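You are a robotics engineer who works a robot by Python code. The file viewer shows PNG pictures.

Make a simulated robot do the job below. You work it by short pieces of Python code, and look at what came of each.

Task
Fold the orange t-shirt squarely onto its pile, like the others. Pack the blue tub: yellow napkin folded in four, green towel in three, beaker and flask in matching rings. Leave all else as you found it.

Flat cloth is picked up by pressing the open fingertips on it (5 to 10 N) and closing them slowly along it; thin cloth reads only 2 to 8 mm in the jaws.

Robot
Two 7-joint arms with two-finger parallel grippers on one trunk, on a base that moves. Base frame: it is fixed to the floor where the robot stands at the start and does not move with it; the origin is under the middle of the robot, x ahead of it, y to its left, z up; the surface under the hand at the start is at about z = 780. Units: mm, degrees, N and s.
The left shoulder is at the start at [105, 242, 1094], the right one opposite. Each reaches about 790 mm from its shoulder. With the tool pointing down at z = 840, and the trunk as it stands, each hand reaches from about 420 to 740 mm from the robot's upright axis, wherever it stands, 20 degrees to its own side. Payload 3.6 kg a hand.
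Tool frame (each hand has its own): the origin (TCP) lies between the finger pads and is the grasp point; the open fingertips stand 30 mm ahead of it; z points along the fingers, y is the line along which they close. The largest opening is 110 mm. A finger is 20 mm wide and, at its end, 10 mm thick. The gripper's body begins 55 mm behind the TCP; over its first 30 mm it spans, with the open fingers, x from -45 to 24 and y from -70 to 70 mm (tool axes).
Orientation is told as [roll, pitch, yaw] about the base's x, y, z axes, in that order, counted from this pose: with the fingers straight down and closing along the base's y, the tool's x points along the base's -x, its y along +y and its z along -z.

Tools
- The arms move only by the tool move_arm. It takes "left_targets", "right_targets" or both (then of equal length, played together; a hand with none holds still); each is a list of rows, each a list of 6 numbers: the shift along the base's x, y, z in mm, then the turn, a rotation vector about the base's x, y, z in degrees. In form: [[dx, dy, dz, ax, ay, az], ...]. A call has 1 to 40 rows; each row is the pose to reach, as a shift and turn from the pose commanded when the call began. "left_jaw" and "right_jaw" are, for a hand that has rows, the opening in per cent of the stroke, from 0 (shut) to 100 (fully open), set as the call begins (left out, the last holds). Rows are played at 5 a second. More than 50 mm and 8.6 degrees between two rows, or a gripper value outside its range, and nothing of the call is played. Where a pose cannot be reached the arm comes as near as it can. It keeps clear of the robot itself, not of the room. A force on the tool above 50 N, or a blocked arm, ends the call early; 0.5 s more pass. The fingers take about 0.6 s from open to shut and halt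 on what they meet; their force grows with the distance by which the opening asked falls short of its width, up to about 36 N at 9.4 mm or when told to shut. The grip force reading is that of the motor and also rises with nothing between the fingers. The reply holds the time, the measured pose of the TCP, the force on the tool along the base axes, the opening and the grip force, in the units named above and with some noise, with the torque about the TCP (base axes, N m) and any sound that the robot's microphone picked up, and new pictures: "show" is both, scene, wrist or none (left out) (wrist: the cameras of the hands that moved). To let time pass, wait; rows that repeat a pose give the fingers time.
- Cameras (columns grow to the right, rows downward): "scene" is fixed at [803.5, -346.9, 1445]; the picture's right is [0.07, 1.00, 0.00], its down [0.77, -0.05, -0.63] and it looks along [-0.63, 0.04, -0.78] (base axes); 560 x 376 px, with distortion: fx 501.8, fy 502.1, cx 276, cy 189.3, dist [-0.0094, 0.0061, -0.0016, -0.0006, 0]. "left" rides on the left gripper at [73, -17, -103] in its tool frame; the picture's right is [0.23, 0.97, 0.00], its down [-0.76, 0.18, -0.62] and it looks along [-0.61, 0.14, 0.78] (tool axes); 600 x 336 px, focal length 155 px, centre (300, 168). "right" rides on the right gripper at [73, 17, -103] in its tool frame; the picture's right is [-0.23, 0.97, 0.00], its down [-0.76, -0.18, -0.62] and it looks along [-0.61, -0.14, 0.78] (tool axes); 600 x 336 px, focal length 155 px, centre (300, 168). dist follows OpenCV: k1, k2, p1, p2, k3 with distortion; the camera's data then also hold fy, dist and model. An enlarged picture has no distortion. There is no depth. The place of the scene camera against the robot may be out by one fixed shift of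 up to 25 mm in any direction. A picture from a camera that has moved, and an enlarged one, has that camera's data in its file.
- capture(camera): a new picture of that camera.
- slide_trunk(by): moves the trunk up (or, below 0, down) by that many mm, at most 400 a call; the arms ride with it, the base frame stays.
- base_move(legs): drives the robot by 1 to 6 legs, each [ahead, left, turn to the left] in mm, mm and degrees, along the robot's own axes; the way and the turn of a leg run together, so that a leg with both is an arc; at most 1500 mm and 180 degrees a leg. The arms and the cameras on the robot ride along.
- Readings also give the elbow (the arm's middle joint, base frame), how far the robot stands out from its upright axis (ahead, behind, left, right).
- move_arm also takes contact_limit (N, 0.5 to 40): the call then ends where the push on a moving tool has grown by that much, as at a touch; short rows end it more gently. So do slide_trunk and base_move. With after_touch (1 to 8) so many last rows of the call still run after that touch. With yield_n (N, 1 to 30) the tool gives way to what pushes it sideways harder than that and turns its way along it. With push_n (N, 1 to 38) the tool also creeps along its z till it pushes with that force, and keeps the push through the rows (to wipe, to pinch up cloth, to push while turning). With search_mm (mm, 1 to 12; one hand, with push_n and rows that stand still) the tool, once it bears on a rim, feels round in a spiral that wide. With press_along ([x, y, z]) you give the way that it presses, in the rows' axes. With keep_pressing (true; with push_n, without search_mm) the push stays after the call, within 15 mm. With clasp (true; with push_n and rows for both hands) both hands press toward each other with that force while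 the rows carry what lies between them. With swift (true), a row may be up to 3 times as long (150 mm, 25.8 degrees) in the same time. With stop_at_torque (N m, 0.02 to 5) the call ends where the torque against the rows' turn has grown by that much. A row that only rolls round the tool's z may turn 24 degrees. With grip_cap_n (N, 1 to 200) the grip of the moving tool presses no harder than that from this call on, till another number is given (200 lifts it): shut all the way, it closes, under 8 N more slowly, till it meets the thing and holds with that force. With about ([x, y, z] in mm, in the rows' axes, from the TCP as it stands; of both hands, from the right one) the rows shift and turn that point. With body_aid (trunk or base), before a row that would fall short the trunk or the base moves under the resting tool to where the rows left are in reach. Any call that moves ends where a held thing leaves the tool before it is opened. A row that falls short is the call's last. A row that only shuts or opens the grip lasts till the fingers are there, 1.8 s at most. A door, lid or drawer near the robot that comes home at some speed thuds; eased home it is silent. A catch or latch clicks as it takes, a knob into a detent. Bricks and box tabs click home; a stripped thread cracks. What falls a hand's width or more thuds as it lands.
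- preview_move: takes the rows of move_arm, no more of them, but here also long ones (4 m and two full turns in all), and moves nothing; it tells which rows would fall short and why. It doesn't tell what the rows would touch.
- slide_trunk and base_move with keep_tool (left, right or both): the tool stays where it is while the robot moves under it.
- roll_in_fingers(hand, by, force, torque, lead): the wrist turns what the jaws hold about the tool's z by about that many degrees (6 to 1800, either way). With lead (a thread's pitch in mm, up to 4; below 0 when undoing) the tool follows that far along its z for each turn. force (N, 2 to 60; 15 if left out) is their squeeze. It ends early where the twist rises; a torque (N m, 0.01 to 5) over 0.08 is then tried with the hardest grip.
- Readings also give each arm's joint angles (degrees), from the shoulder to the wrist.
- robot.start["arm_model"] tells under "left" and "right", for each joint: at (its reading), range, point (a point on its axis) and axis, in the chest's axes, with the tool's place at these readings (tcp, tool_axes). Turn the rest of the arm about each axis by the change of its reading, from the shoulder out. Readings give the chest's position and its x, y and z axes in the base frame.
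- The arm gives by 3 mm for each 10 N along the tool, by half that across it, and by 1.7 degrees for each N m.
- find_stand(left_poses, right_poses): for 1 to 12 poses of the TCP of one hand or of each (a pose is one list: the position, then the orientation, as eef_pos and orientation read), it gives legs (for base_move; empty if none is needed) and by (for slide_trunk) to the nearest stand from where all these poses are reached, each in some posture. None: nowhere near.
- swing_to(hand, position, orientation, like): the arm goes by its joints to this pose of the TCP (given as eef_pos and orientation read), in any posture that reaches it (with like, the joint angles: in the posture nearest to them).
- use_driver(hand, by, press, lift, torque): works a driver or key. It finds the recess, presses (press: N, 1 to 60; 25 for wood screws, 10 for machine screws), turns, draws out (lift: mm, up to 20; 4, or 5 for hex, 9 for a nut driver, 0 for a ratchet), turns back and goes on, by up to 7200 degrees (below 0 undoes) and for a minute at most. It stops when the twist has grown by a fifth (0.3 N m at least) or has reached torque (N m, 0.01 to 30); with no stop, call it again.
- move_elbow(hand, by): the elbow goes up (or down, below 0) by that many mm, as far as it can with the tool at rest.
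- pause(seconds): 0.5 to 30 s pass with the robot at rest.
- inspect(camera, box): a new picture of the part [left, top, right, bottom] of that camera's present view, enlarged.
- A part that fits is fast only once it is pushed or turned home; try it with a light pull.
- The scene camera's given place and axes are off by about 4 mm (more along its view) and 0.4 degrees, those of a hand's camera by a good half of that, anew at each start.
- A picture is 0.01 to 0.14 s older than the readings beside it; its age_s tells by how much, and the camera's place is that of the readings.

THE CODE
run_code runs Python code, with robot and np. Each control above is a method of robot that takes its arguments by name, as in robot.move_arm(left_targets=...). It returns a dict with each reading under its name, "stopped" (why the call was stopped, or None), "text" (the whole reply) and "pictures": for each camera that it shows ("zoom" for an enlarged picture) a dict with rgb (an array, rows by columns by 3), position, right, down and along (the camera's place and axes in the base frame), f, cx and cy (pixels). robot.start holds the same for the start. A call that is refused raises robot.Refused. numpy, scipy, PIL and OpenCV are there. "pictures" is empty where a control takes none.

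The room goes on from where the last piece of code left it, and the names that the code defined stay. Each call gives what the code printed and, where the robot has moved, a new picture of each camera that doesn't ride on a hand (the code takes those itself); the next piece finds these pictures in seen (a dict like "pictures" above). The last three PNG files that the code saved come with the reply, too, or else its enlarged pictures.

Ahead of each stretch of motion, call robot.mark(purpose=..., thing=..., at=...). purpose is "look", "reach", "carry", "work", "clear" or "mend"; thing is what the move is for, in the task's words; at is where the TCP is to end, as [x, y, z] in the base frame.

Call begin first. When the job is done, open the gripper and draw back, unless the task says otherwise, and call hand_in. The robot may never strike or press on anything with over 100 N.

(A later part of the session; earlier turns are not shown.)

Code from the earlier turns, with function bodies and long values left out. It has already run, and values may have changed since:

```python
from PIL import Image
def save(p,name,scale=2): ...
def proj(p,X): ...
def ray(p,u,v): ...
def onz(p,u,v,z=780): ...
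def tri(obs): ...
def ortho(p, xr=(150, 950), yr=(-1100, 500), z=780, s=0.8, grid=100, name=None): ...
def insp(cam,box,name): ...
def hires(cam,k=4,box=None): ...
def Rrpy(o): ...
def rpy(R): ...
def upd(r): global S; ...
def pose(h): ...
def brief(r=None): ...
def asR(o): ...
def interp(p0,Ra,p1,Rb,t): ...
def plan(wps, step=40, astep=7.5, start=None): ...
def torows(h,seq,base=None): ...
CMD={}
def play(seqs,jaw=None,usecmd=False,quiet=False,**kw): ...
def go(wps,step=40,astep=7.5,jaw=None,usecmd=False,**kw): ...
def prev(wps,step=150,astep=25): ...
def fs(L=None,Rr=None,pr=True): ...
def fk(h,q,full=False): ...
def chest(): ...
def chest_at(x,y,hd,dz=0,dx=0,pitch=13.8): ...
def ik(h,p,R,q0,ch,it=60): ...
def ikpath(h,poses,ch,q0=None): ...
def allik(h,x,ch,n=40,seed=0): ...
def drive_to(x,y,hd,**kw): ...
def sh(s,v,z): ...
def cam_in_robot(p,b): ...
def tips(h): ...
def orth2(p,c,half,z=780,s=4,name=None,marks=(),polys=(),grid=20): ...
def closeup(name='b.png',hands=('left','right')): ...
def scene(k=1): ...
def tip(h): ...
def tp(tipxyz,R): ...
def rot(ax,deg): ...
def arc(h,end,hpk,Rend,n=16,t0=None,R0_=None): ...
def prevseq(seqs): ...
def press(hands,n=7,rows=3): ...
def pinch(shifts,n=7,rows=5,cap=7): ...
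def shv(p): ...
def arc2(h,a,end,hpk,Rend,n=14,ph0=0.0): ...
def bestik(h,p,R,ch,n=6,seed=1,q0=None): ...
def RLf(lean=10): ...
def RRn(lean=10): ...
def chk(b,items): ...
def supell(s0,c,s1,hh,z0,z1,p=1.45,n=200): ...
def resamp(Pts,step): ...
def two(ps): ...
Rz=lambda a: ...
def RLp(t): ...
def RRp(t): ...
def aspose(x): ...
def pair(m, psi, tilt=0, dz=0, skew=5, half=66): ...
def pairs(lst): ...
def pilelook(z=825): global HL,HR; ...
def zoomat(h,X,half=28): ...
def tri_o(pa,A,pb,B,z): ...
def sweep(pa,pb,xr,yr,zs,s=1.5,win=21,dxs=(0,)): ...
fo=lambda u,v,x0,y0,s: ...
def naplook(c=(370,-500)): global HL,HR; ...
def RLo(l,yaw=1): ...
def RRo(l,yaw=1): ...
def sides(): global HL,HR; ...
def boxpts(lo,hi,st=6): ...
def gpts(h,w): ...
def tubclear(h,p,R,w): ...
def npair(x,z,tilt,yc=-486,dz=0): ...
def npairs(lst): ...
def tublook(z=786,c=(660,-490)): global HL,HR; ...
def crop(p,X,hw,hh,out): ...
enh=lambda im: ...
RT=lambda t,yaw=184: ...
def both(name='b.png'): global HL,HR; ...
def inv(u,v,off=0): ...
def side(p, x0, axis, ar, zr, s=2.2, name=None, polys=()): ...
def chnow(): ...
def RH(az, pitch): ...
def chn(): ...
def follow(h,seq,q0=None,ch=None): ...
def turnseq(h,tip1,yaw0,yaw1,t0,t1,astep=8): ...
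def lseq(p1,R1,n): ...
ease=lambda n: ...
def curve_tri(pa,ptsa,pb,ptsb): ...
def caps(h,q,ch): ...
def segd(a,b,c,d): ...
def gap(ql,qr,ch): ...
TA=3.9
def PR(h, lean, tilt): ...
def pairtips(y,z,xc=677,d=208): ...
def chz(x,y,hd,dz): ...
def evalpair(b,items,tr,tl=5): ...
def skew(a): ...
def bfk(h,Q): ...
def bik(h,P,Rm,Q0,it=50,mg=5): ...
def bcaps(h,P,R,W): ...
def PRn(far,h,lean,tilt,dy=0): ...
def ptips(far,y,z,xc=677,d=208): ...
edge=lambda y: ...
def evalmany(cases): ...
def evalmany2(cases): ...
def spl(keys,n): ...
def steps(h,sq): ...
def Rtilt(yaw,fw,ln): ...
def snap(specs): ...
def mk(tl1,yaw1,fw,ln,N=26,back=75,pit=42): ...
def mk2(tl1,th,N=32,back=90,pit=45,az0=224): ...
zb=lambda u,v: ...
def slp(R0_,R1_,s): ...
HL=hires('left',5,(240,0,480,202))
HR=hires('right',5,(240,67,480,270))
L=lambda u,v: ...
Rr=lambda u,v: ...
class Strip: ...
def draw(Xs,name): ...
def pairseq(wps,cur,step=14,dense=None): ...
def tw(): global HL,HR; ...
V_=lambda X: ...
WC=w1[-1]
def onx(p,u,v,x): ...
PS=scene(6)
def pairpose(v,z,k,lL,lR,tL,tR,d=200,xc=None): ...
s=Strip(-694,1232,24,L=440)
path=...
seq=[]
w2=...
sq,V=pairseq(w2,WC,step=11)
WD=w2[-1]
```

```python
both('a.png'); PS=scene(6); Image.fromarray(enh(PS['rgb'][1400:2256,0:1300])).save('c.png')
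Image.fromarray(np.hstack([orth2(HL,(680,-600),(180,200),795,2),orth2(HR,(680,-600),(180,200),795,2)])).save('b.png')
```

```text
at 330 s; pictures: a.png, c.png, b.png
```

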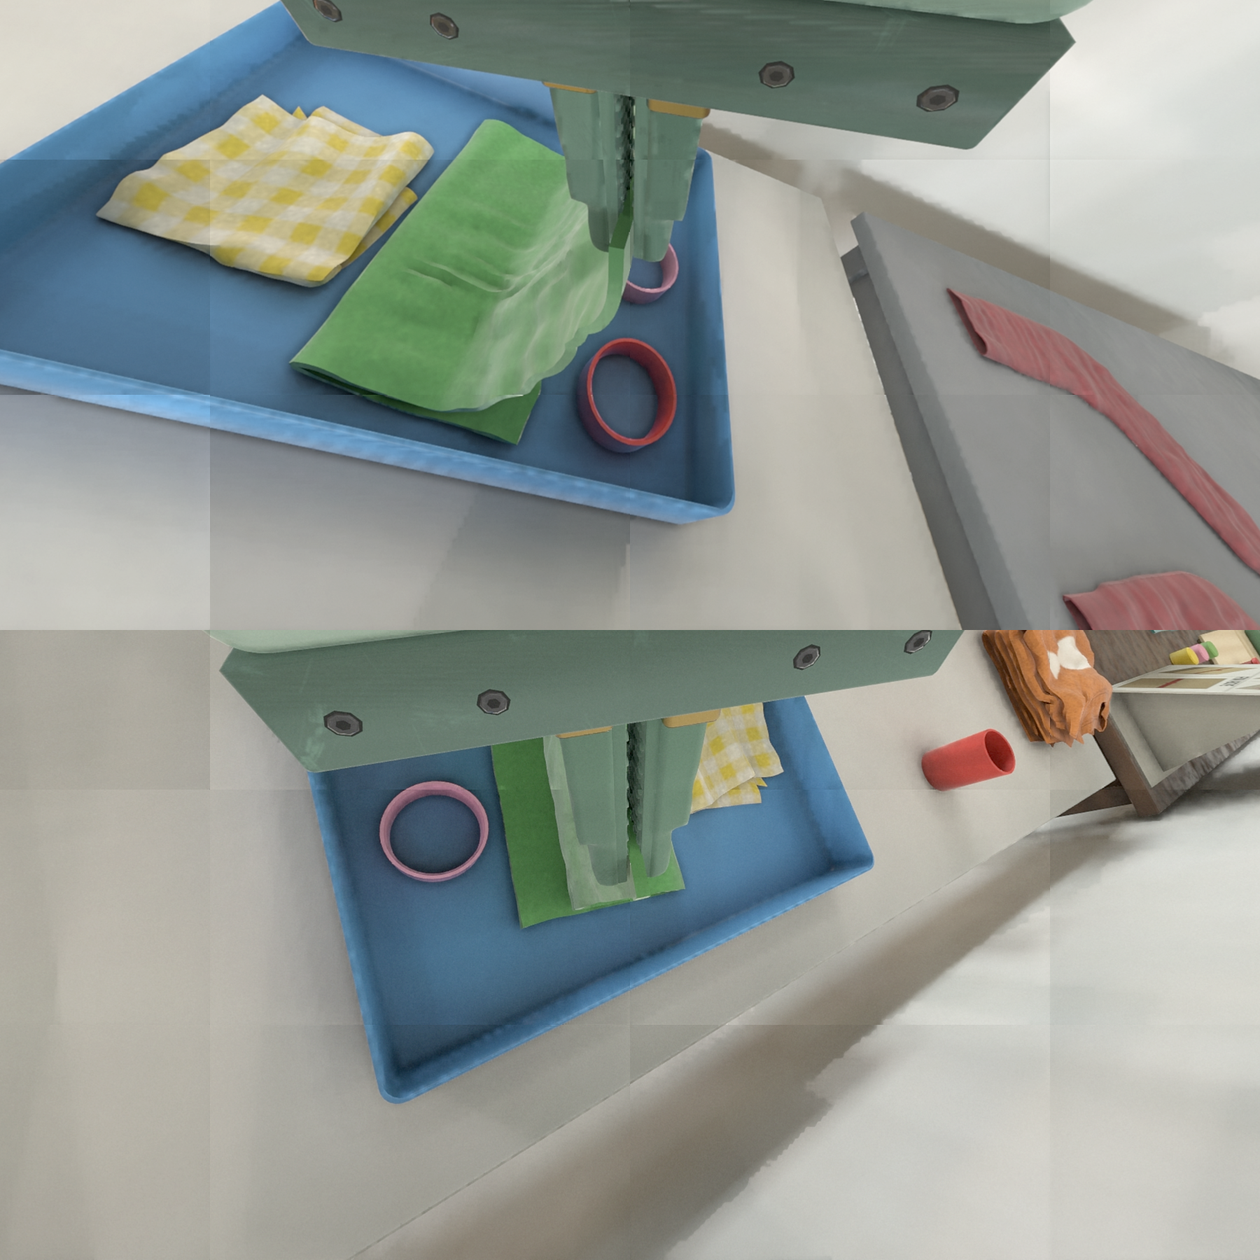

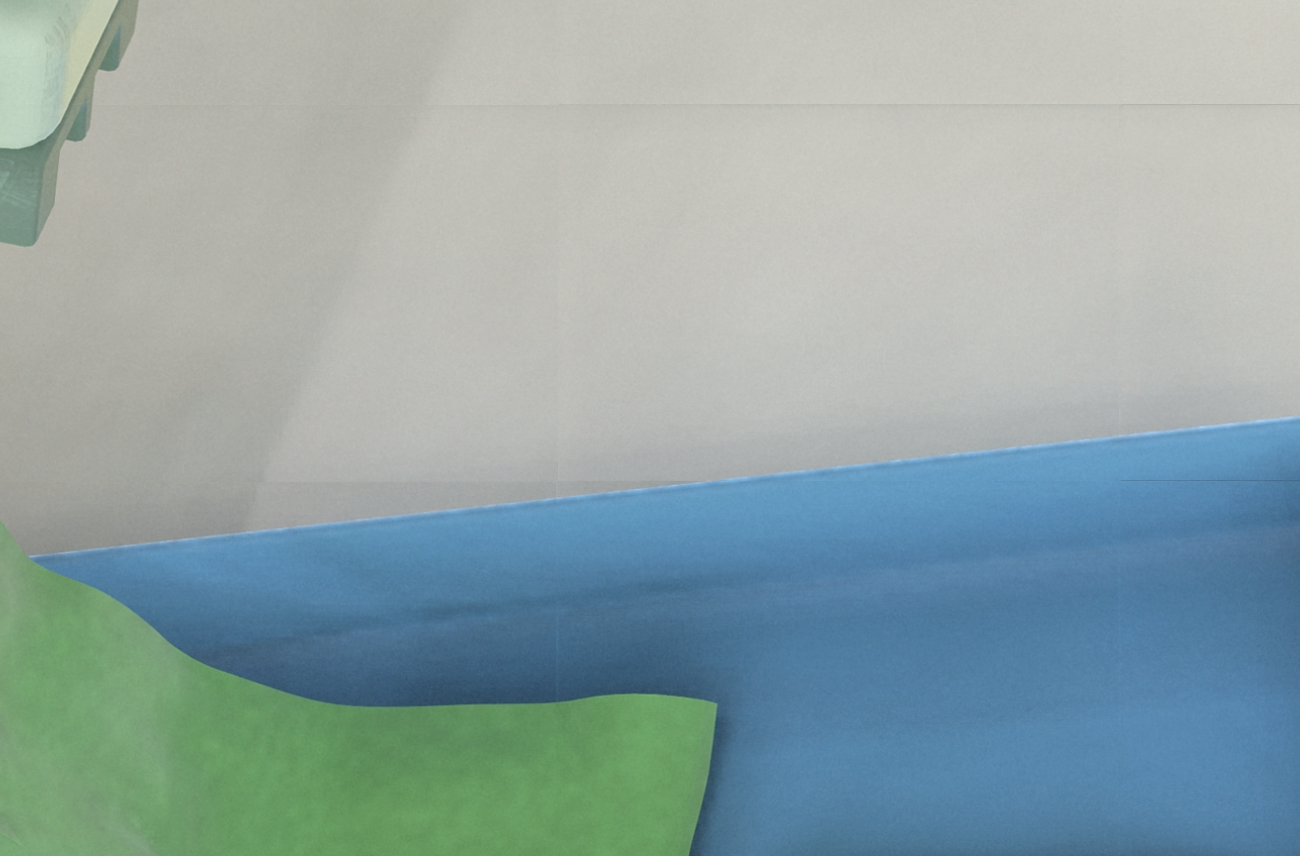

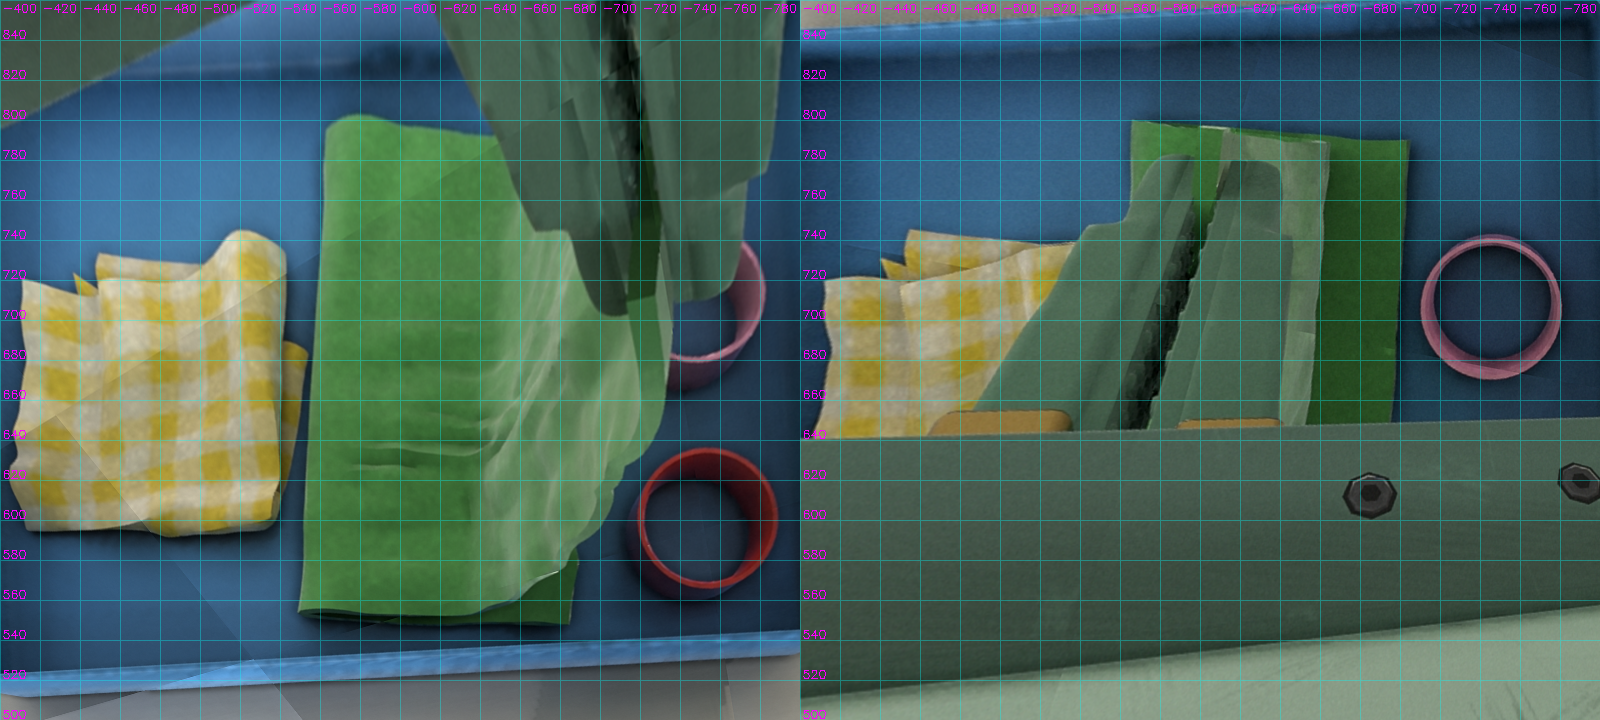

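```python
import copy
base_path=[(-694,1226,0),(-655,1215,0),(-622,1172,0),(-588,1145,0),(-560,1107,0),(-584,1072,0),(-645,1028,0),(-680,987,0)]
rest=[(-702,962,0),(-698,936,0),(-650,902,0),(-602,862,10),(-575,830,18),(-566,814,20)]
Xs=[]
for Lg in(16,19,22):
    s=Strip(-694,1232,Lg,L=440); s.th=3.5
    for w in base_path: s.to(*w,hold=0.05,speed=80)
    s.to(*base_path[-1],hold=0.6); print(Lg,*s.rep()); seq=[s.X.copy()]
    for w in rest: s.to(*w,hold=0.15,speed=60); seq.append(s.X.copy()); print('  ',w,*s.rep())
    Xs.append(seq)
draw(Xs,'a.png'); Image.open('a.png').crop((0,520,2100,1000)).save('a.png')
```

```text
16 end -694 f1 [(-550, 144)] f2 []
   (-702, 962, 0) end -694 f1 [(-550, 144)] f2 []
   (-698, 936, 0) end -694 f1 [(-550, 144)] f2 []
   (-650, 902, 0) end -694 f1 [(-550, 144)] f2 [(-711, 311)]
   (-602, 862, 10) end -694 f1 [(-550, 144)] f2 [(-701, 296)]
   (-575, 830, 18) end -694 f1 [(-550, 144)] f2 [(-701, 296)]
   (-566, 814, 20) end -694 f1 [(-550, 144)] f2 [(-701, 296)]
19 end -716 f1 [(-566, 152)] f2 []
   (-702, 962, 0) end -716 f1 [(-566, 152)] f2 []
   (-698, 936, 0) end -716 f1 [(-566, 152)] f2 []
   (-650, 902, 0) end -716 f1 [(-566, 152)] f2 [(-712, 311)]
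   (-602, 862, 10) end -716 f1 [(-564, 159)] f2 [(-693, 296)]
   (-575, 830, 18) end -716 f1 [(-564, 159)] f2 [(-693, 296)]
   (-566, 814, 20) end -716 f1 [(-564, 159)] f2 [(-696, 296)]
22 end -718 f1 [(-570, 152)] f2 []
   (-702, 962, 0) end -718 f1 [(-570, 152)] f2 []
   (-698, 936, 0) end -718 f1 [(-570, 152)] f2 [(-713, 326)]
   (-650, 902, 0) end -718 f1 [(-569, 152)] f2 [(-715, 319)]
   (-602, 862, 10) end -718 f1 [(-568, 159)] f2 [(-692, 296)]
   (-575, 830, 18) end -718 f1 [(-568, 159)] f2 [(-695, 296)]
   (-566, 814, 20) end -718 f1 [(-567, 159)] f2 [(-697, 296)]
at 330 s; pictures: none, as the robot has not moved
```

```python
robot.mark(purpose='work',thing='green towel (fold in three)',at=pose('right')[0].round().tolist())
r=upd(robot.slide_trunk(by=-140,keep_tool='both')); brief(r); CMD.clear()
w3=[(-703,961,18,22,-16,12,25,200),(-701,934,18,22,-13,12,25,200),(-656,898,18,24,-7,11,25,200),(-612,858,16,27,2,10,25,200)]
sq,V=pairseq(w3,WD,step=10); print(len(V),steps('left',sq['left']),steps('right',sq['right'])); WE=w3[-1]
robot.mark(purpose='work',thing='green towel (fold in three)',at=sq['right'][-1][0].round().tolist())
if not r['stopped'] and prevseq(sq): play(sq)
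```

```text
t 333.0 stopped: None base [57.0, -642.0, 15.4] trunk [-253.0, 510.0]
  left [567.5, -656.3, 1015.2] [-22.6, -11.4, -0.2] F [-0.4, -0.4, -0.3] w 3.0 gf 21.5 elb [384.0, -335.0, 1180.1] q [108, 0, -90, 80, 119, -78, 84]
  right [758.0, -698.3, 1013.5] [-18.7, 23.6, 167.5] F [0.5, -0.1, -0.2] w 3.0 gf 22.6 elb [498.0, -944.9, 1071.0] q [82, 36, -52, 85, 91, -105, -86]
18 (np.float64(15.4), np.float64(0.7)) (np.float64(15.6), np.float64(1.6))
every row is in reach
t 337.2 stopped: None base [57.0, -642.0, 15.4] trunk [-253.0, 510.0]
  left [573.3, -589.1, 884.2] [-26.9, -9.0, -0.6] F [-0.3, -0.1, -0.2] w 3.0 gf 22.0 elb [367.1, -278.9, 1086.1] q [92, 10, -93, 82, 109, -67, 70]
  right [763.5, -618.5, 885.0] [2.3, 25.4, 175.8] F [0.3, -0.2, -0.6] w 3.0 gf 22.0 elb [502.1, -830.8, 1037.9] q [80, 15, -65, 62, 72, -104, -87]
  > left joints allow a turn about the tool's z of: [240.0, -140.0]
  > right joints allow a turn about the tool's z of: [300.0, -80.0]
at 337 s; pictures: scene
```

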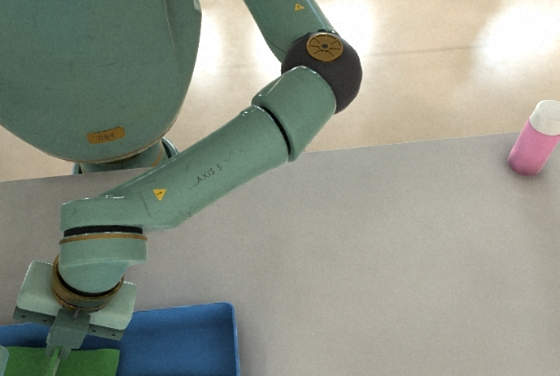

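```python
both('a.png'); PS=scene(6); Image.fromarray(enh(PS['rgb'][1400:2256,0:1300])).save('c.png')
Image.fromarray(np.hstack([orth2(HL,(680,-600),(180,200),799,2),orth2(HR,(680,-600),(180,200),799,2)])).save('b.png')
```

```text
at 337 s; pictures: a.png, c.png, b.png
```

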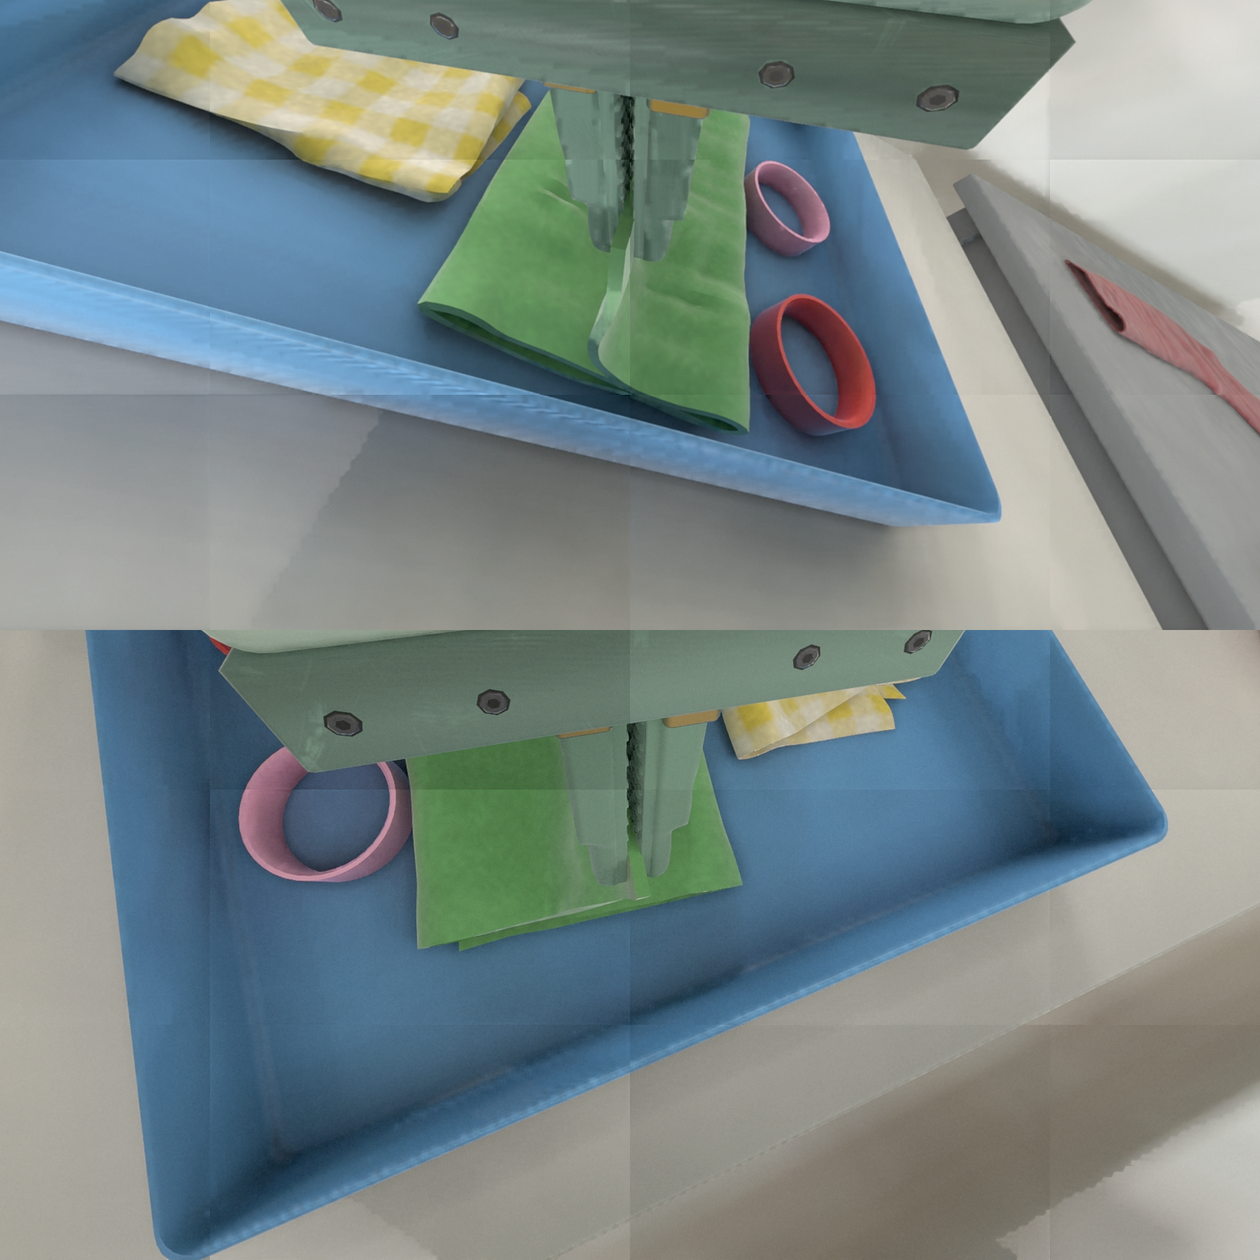

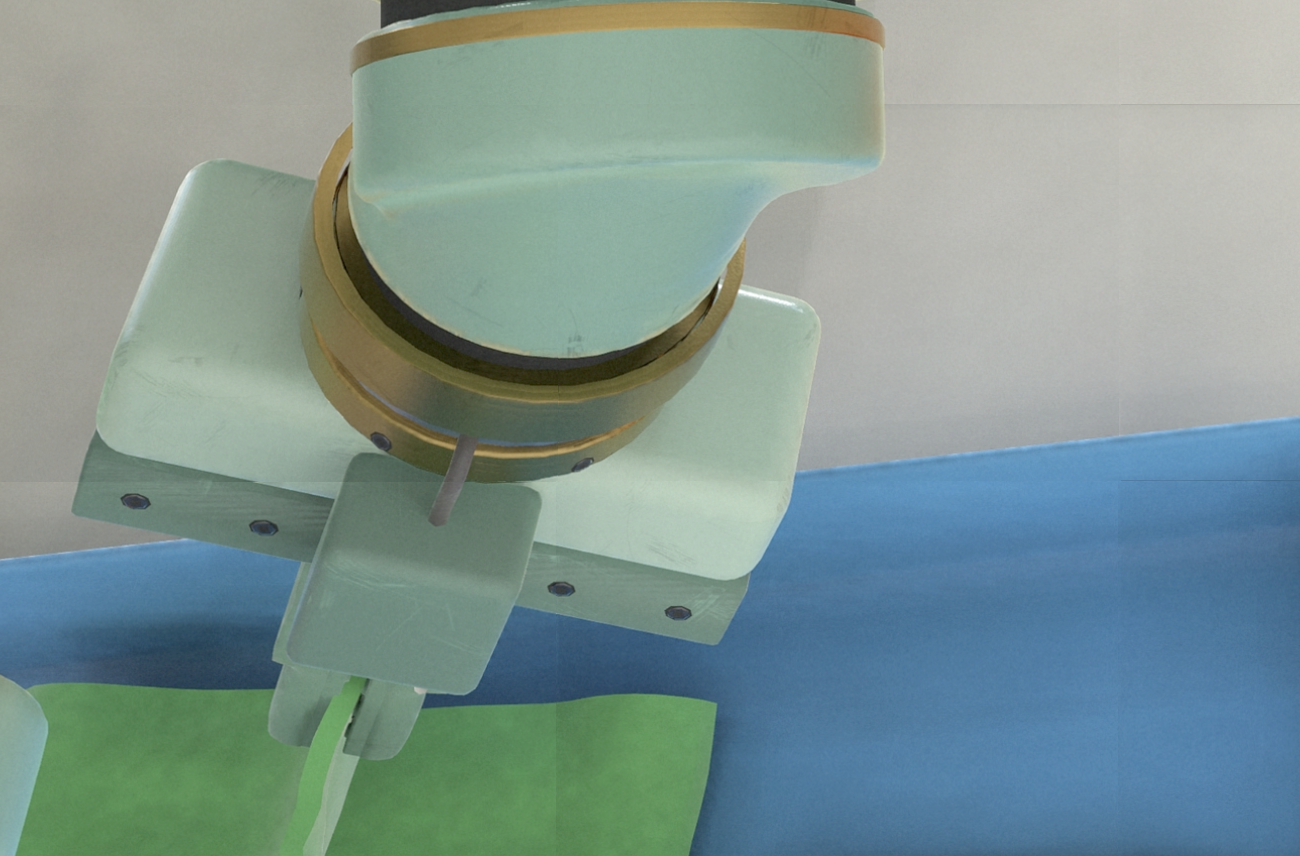

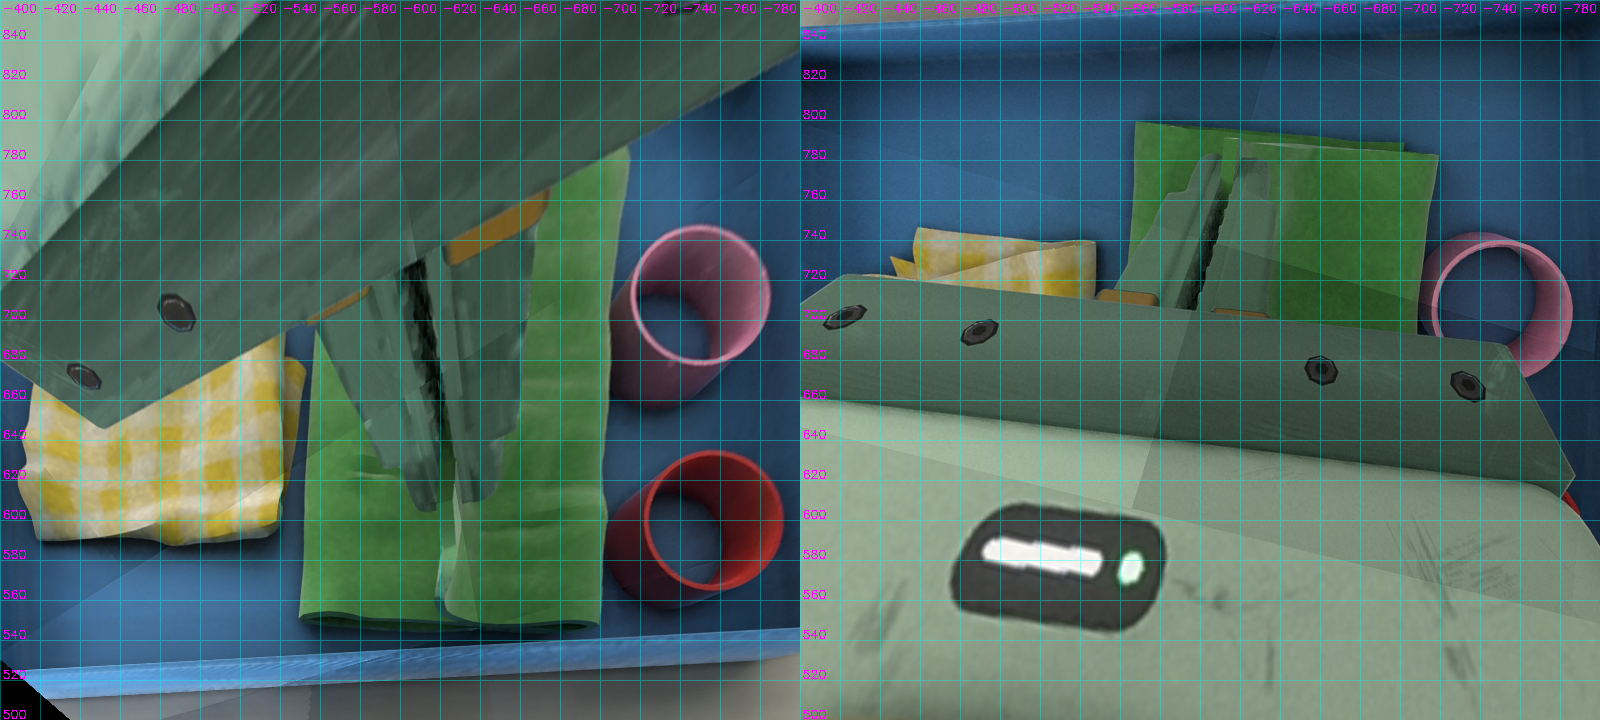

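```python
w4=[(-587,830,15,29,11,8,25,199),(-571,810,14,30,18,7,24,198)]
sq,V=pairseq(w4,WE,step=8); WF=w4[-1]
fl=follow('left',sq['left']); fr=follow('right',sq['right']); print(len(V),fl,fr,gap(fl[0],fr[0],chn()),[tubclear(h,*sq[h][-1],16) for h in sq])
robot.mark(purpose='work',thing='green towel (fold in three)',at=sq['right'][-1][0].round().tolist())
if prevseq(sq):
    play(sq)
    both('a.png'); PS=scene(6); Image.fromarray(enh(PS['rgb'][1400:2256,0:1300])).save('c.png')
    Image.fromarray(np.hstack([orth2(HL,(680,-600),(180,200),799,2),orth2(HR,(680,-600),(180,200),799,2)])).save('b.png')
```

```text
8 ([84, 14, -91, 76, 113, -66, 56], np.float64(0.3), [351, -261, 1050]) ([87, -18, -71, 4, 59, -84, -110], np.float64(14.3), [446, -661, 1077]) 17.221268640053836 [(np.float64(33.1), np.float64(799.9)), (np.float64(38.3), np.float64(800.6))]
right hand would fall short: row 8 (row 8: the arm is stretched; short by 6.0 mm and 1.0 degrees; the last pose is in reach with the trunk moved by -100.0 mm; with body_aid the robot looks for a place from which the rows are in reach)
at 337 s; pictures: scene
```

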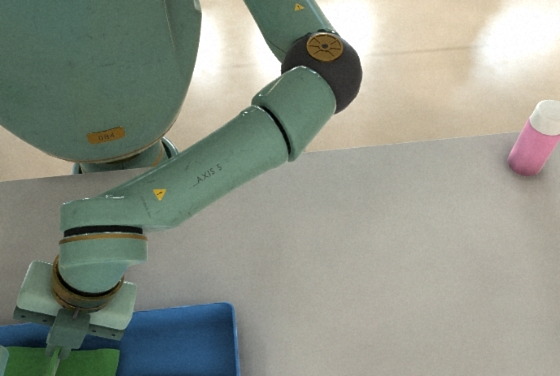

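```python
for lR,tR in[(12,29),(8,28),(5,26)]:
    w4=[(-587,830,15,30,(2+lR)/2,10,(25+tR)/2,199),(-571,810,14,32,lR,10,tR,198),(-545,812,14,32,lR-4,10,tR,198)]
    sq,V=pairseq(w4,WE,step=8)
    fl=follow('left',sq['left']); fr=follow('right',sq['right']); print(lR,tR,fl,fr,gap(fl[0],fr[0],chn()),[tubclear(h,*sq[h][-1],16) for h in sq]); prevseq(sq)
```

```text
12 29 ([83, 20, -90, 80, 111, -63, 54], np.float64(0.3), [336, -236, 1046]) ([82, -5, -72, 32, 60, -88, -96], np.float64(0.3), [475, -721, 1047]) 40.84136565295711 [(np.float64(31.3), np.float64(801.0)), (np.float64(35.1), np.float64(804.7))]
every row is in reach
8 28 ([83, 20, -90, 80, 111, -63, 54], np.float64(0.3), [336, -236, 1046]) ([81, -2, -70, 37, 62, -88, -94], np.float64(0.3), [481, -741, 1041]) 48.226906631446354 [(np.float64(31.3), np.float64(801.0)), (np.float64(35.1), np.float64(806.1))]
every row is in reach
5 26 ([83, 20, -90, 80, 111, -63, 54], np.float64(0.3), [336, -236, 1046]) ([80, 0, -68, 39, 64, -87, -95], np.float64(0.3), [484, -749, 1040]) 53.61290336587592 [(np.float64(31.3), np.float64(801.0)), (np.float64(35.0), np.float64(807.3))]
every row is in reach
at 337 s; pictures: scene
```

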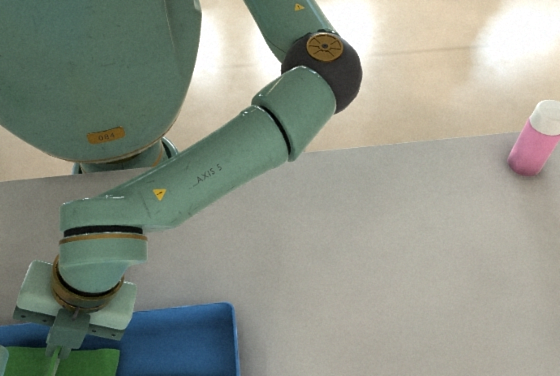

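```python
w4=[(-587,830,15,31,7,10,27,199),(-572,810,14,35,12,10,28,198)]
sq,V=pairseq(w4,WE,step=8); WF=w4[-1]; print([tubclear(h,*sq[h][-1],16) for h in sq])
robot.mark(purpose='work',thing='green towel (fold in three)',at=sq['right'][-1][0].round().tolist())
if prevseq(sq):
    play(sq)
    both('a.png'); PS=scene(6); Image.fromarray(enh(PS['rgb'][1400:2256,0:1300])).save('c.png')
    Image.fromarray(np.hstack([orth2(HL,(680,-600),(180,200),799,2),orth2(HR,(680,-600),(180,200),799,2)])).save('b.png')
```

```text
[(np.float64(22.8), np.float64(798.3)), (np.float64(38.7), np.float64(801.7))]
every row is in reach
t 339.5 stopped: None base [57.0, -642.0, 15.4] trunk [-253.0, 510.0]
  left [576.1, -547.7, 833.9] [-35.8, -8.4, 1.5] F [-1.0, -0.3, 0.1] w 3.0 gf 21.7 elb [339.1, -245.2, 1033.2] q [81, 18, -88, 80, 110, -60, 54]
  right [764.4, -573.6, 836.9] [13.6, 27.4, -177.9] F [0.1, -0.3, 0.0] w 3.0 gf 22.2 elb [484.0, -743.9, 1038.1] q [81, -1, -72, 39, 62, -96, -93]
  > left joints allow a turn about the tool's z of: [200.0, -120.0]
  > right joints allow a turn about the tool's z of: [280.0, -80.0]
at 339 s; pictures: scene, a.png, c.png, b.png
```

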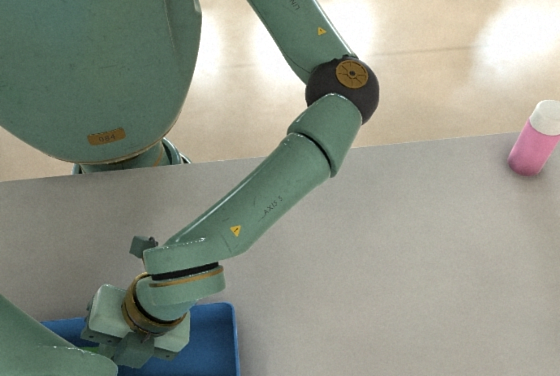

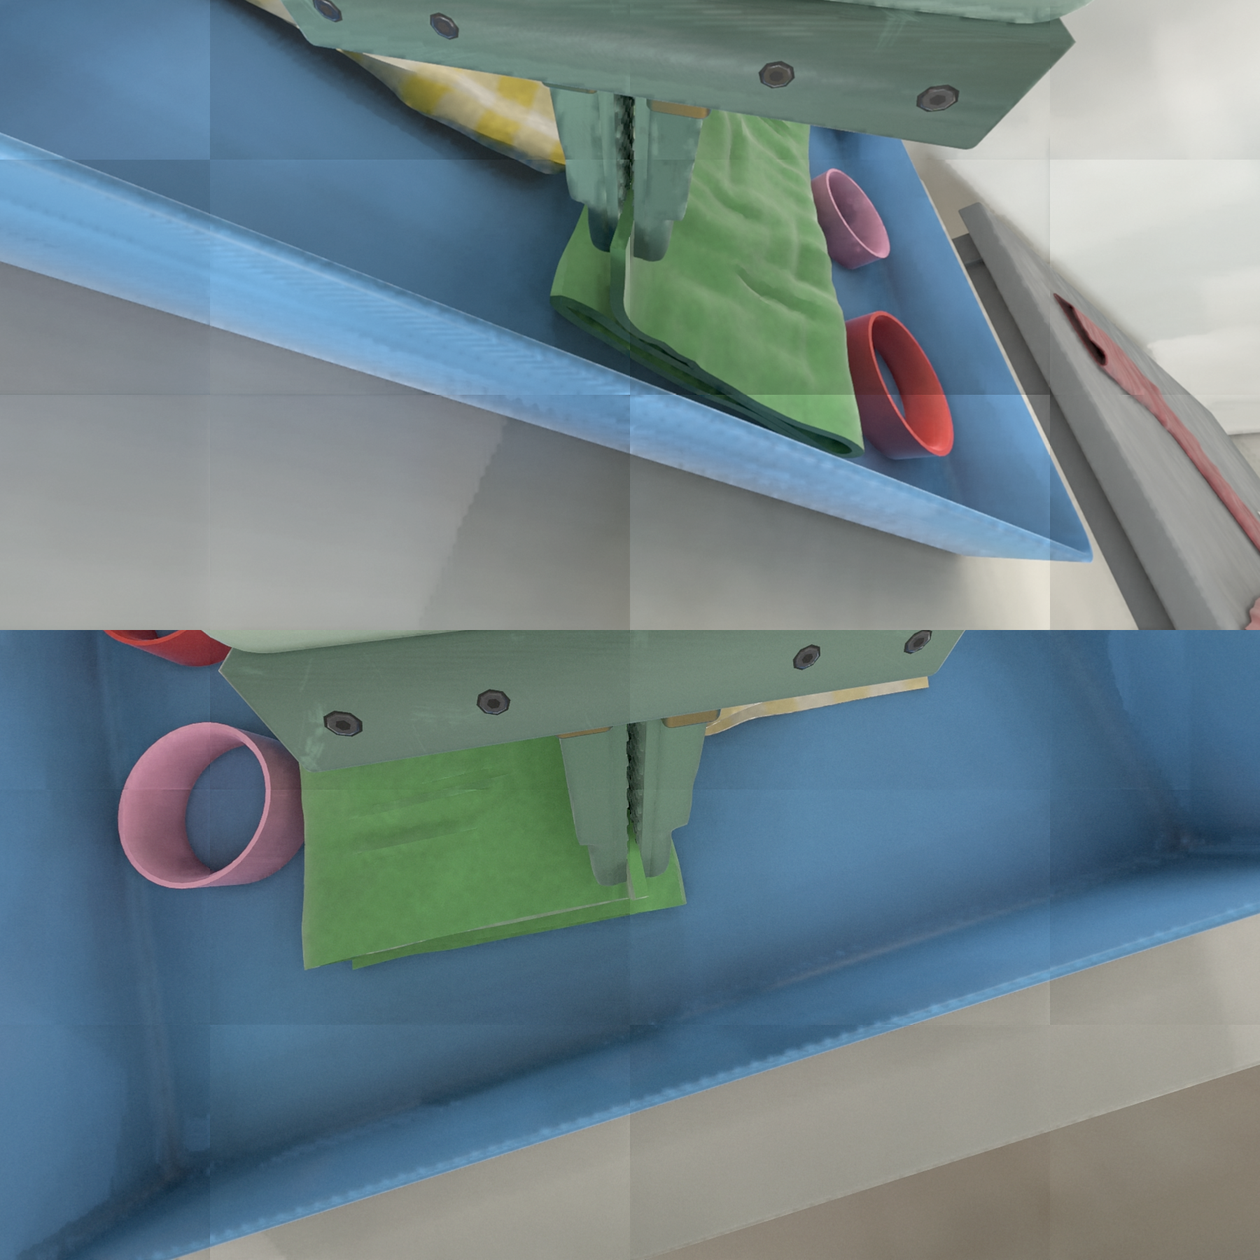

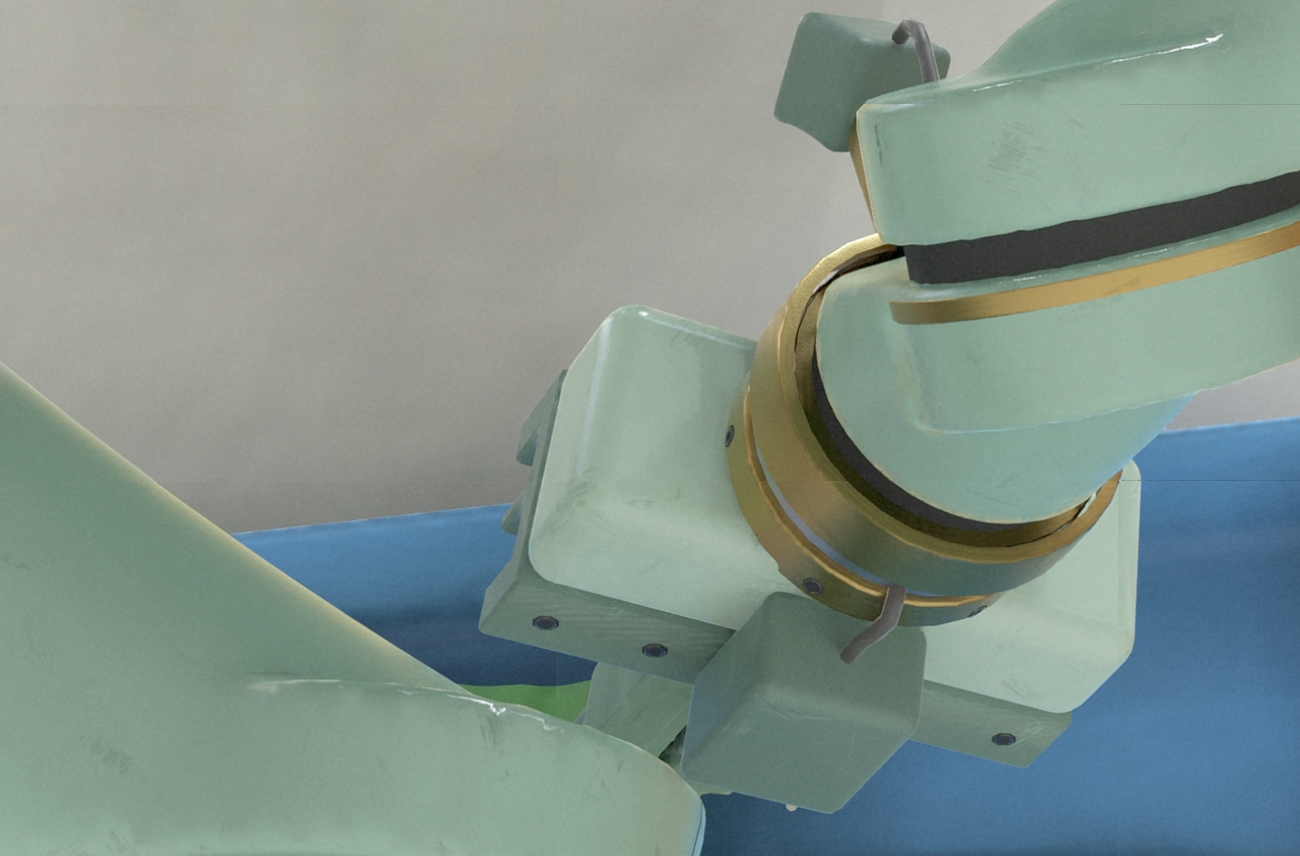

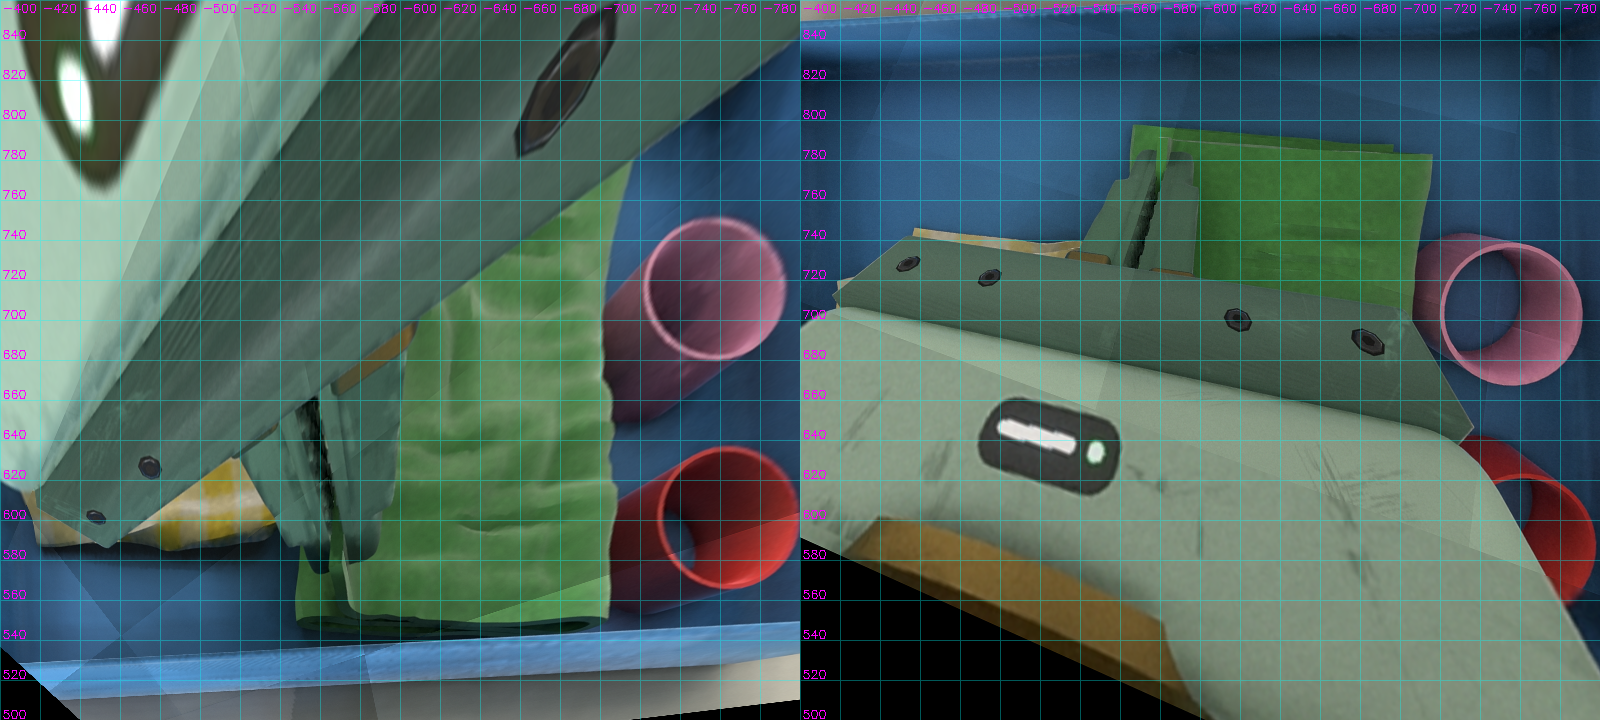

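```python
w5=[(-569,811,14,35,12,10,28,198),(-556,811,14,35,11,10,28,198),(-542,816,14,34,9,10,28,198),(-532,850,14,30,3,10,27,198),(-535,930,14,24,-10,10,25,198)]
rows=[WF,w5[0],(-562,811,14,35,12,10,28,198),w5[1],(-549,812,14,35,10,10,28,198),w5[2],(-536,828,14,32,6,10,28,198),w5[3],(-532,880,14,28,-2,10,26,198),(-534,910,14,26,-6,10,25,198),w5[4]]
Ps=[pairpose(*v) for v in rows]; sq={h:[P[h] for P in Ps] for h in('left','right')}
print([min(tubclear(h,*p,20)[0] for p in sq[h]) for h in sq],[min(tubclear(h,*p,20)[1] for p in sq[h]) for h in sq])
robot.mark(purpose='clear',thing='green towel',at=sq['right'][-1][0].round().tolist())
if prevseq(sq):
    play(sq,jaw={'left':16,'right':18})
    both('a.png')
    Image.fromarray(np.hstack([orth2(HL,(680,-600),(180,200),797,2),orth2(HR,(680,-600),(180,200),797,2)])).save('b.png')
```

```text
[np.float64(22.8), np.float64(33.6)] [np.float64(797.1), np.float64(801.2)]
every row is in reach
t 342.1 stopped: None base [57.0, -642.0, 15.4] trunk [-253.0, 510.0]
  left [578.9, -514.8, 956.5] [-24.4, -9.0, -0.2] F [-0.6, -0.3, -0.5] w 18.1 gf 0.0 elb [350.0, -229.0, 1132.0] q [100, 20, -90, 87, 120, -76, 69]
  right [767.7, -545.9, 955.8] [-11.0, 24.6, 171.3] F [0.3, -0.2, -0.1] w 19.9 gf 0.0 elb [506.0, -789.9, 1068.0] q [85, 8, -58, 57, 74, -101, -88]
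  > left joints allow a turn about the tool's z of: [250.0, -140.0]
  > right joints allow a turn about the tool's z of: [290.0, -80.0]
at 342 s; pictures: scene, a.png, b.png
```

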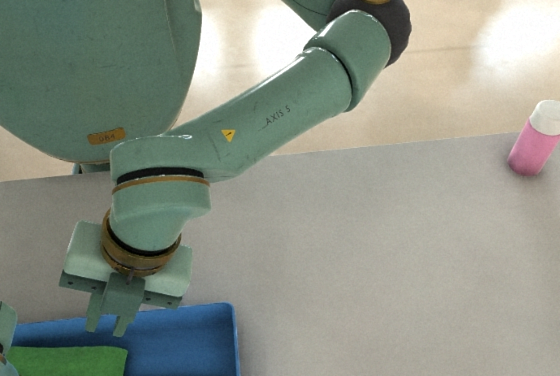

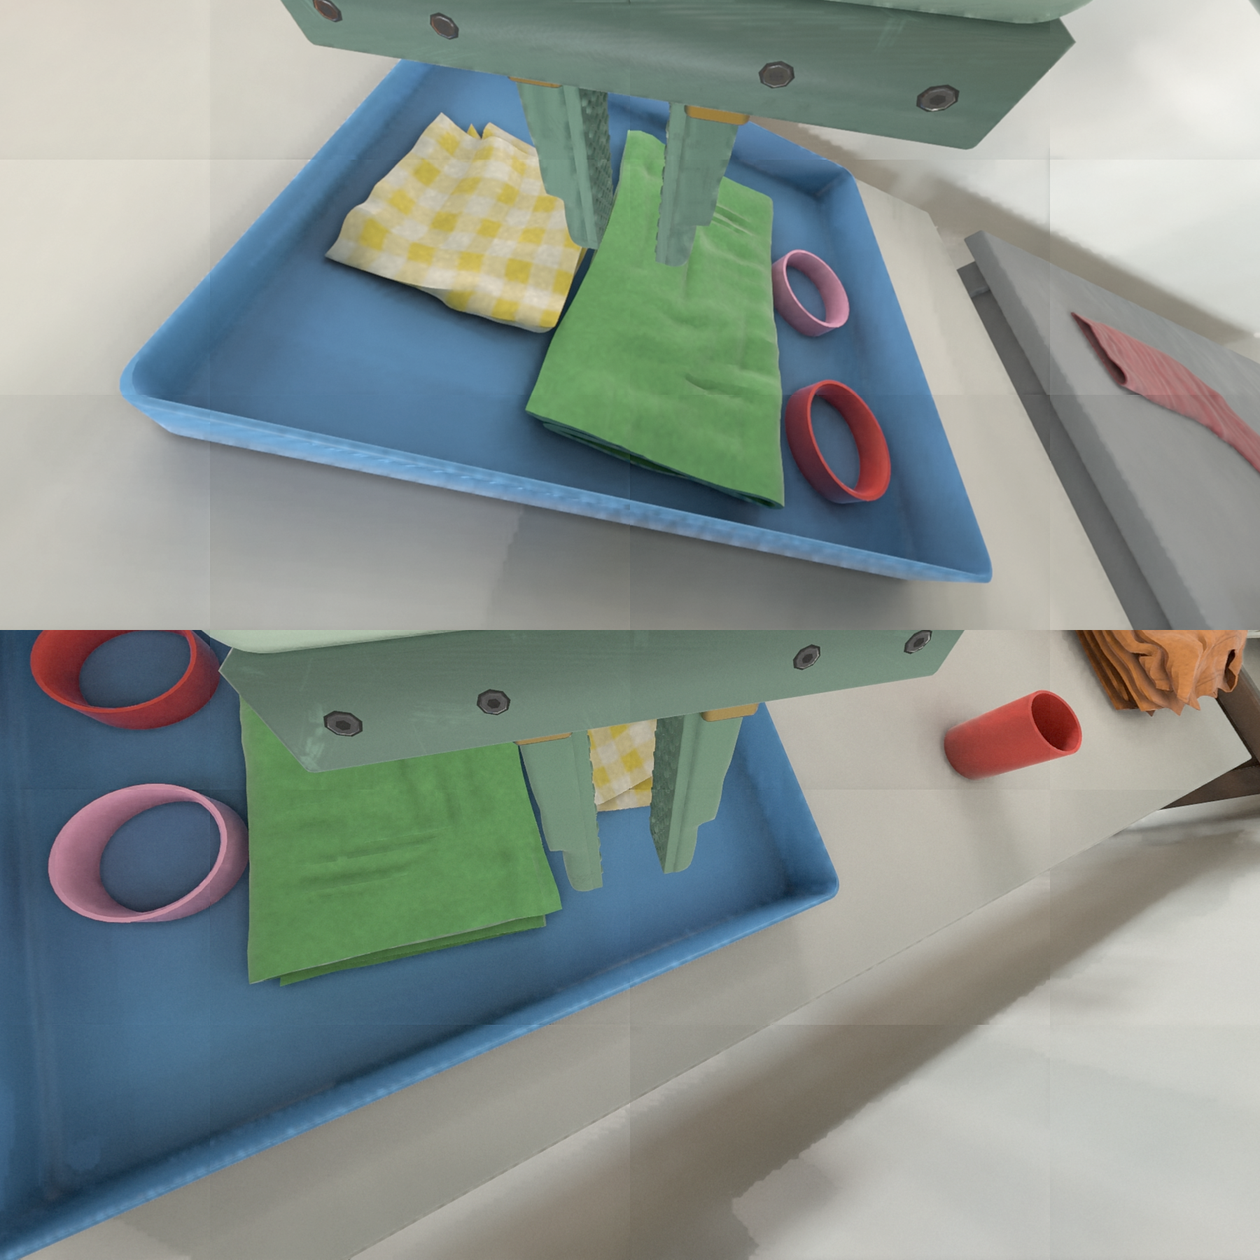

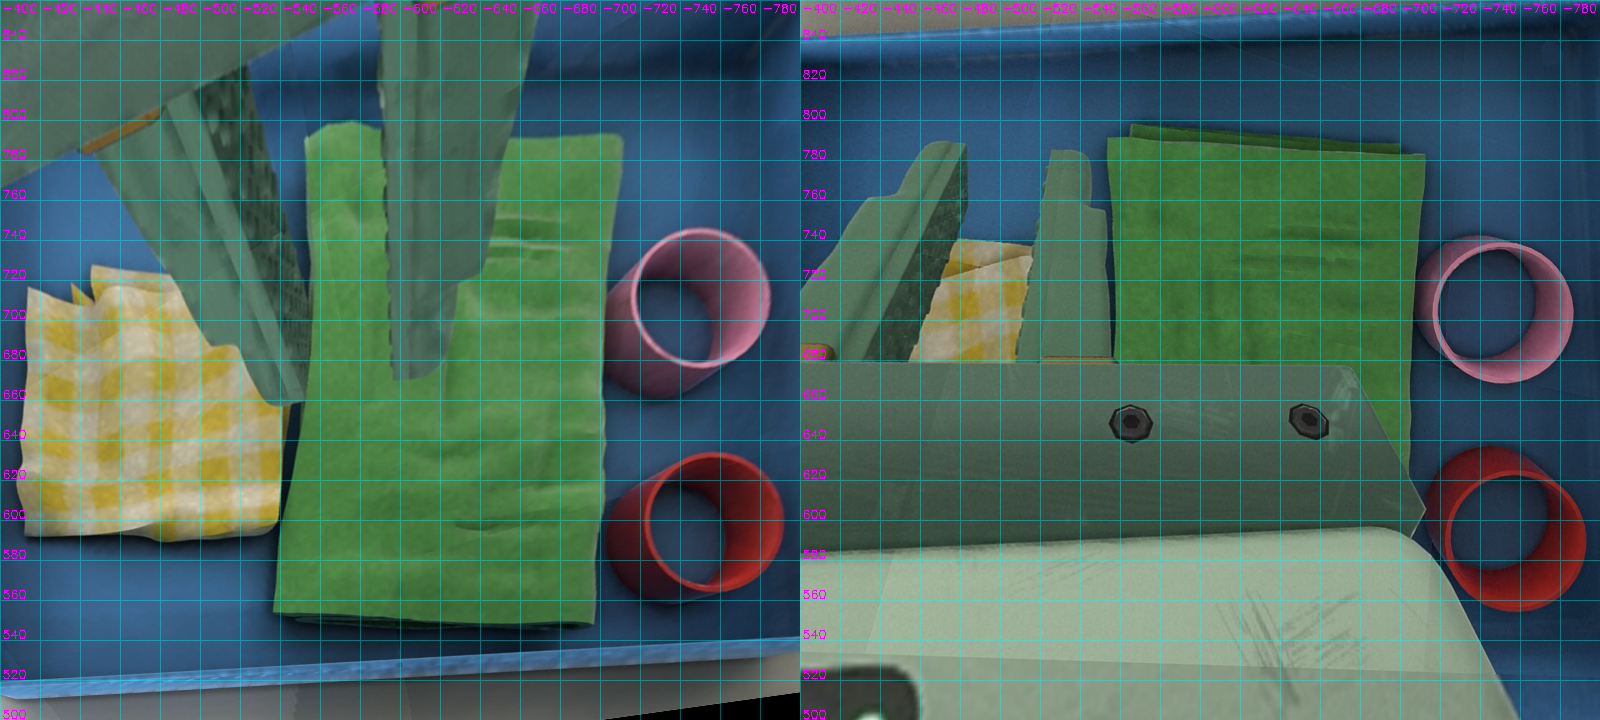

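```python
ZB1=zoomat('right',[752,-131,825],22); Image.fromarray(enh(ZB1['rgb'])).resize((1200,672),Image.LANCZOS).save('a.png')
ZF=snap([('scene',[450,90,560,190])])[0]; print(ZF['rgb'].shape); Image.fromarray(enh(ZF['rgb'])).resize((ZF['rgb'].shape[1]*2,ZF['rgb'].shape[0]*2),Image.LANCZOS).save('b.png')
PL=robot.capture(camera='left')['pictures']['left']; print(proj(PL,[752,-131,825]),proj(PL,[255,125,850]))
Image.fromarray(enh(PL['rgb'])).resize((1200,672),Image.LANCZOS).save('c.png')
```

```text
(375, 560, 3)
(array([516.38845381, 280.88114496]), np.float64(264.2279300000001)) (array([-343.87053387,  189.52413436]), np.float64(-159.86106999999993))
at 342 s; pictures: a.png, b.png, c.png
```

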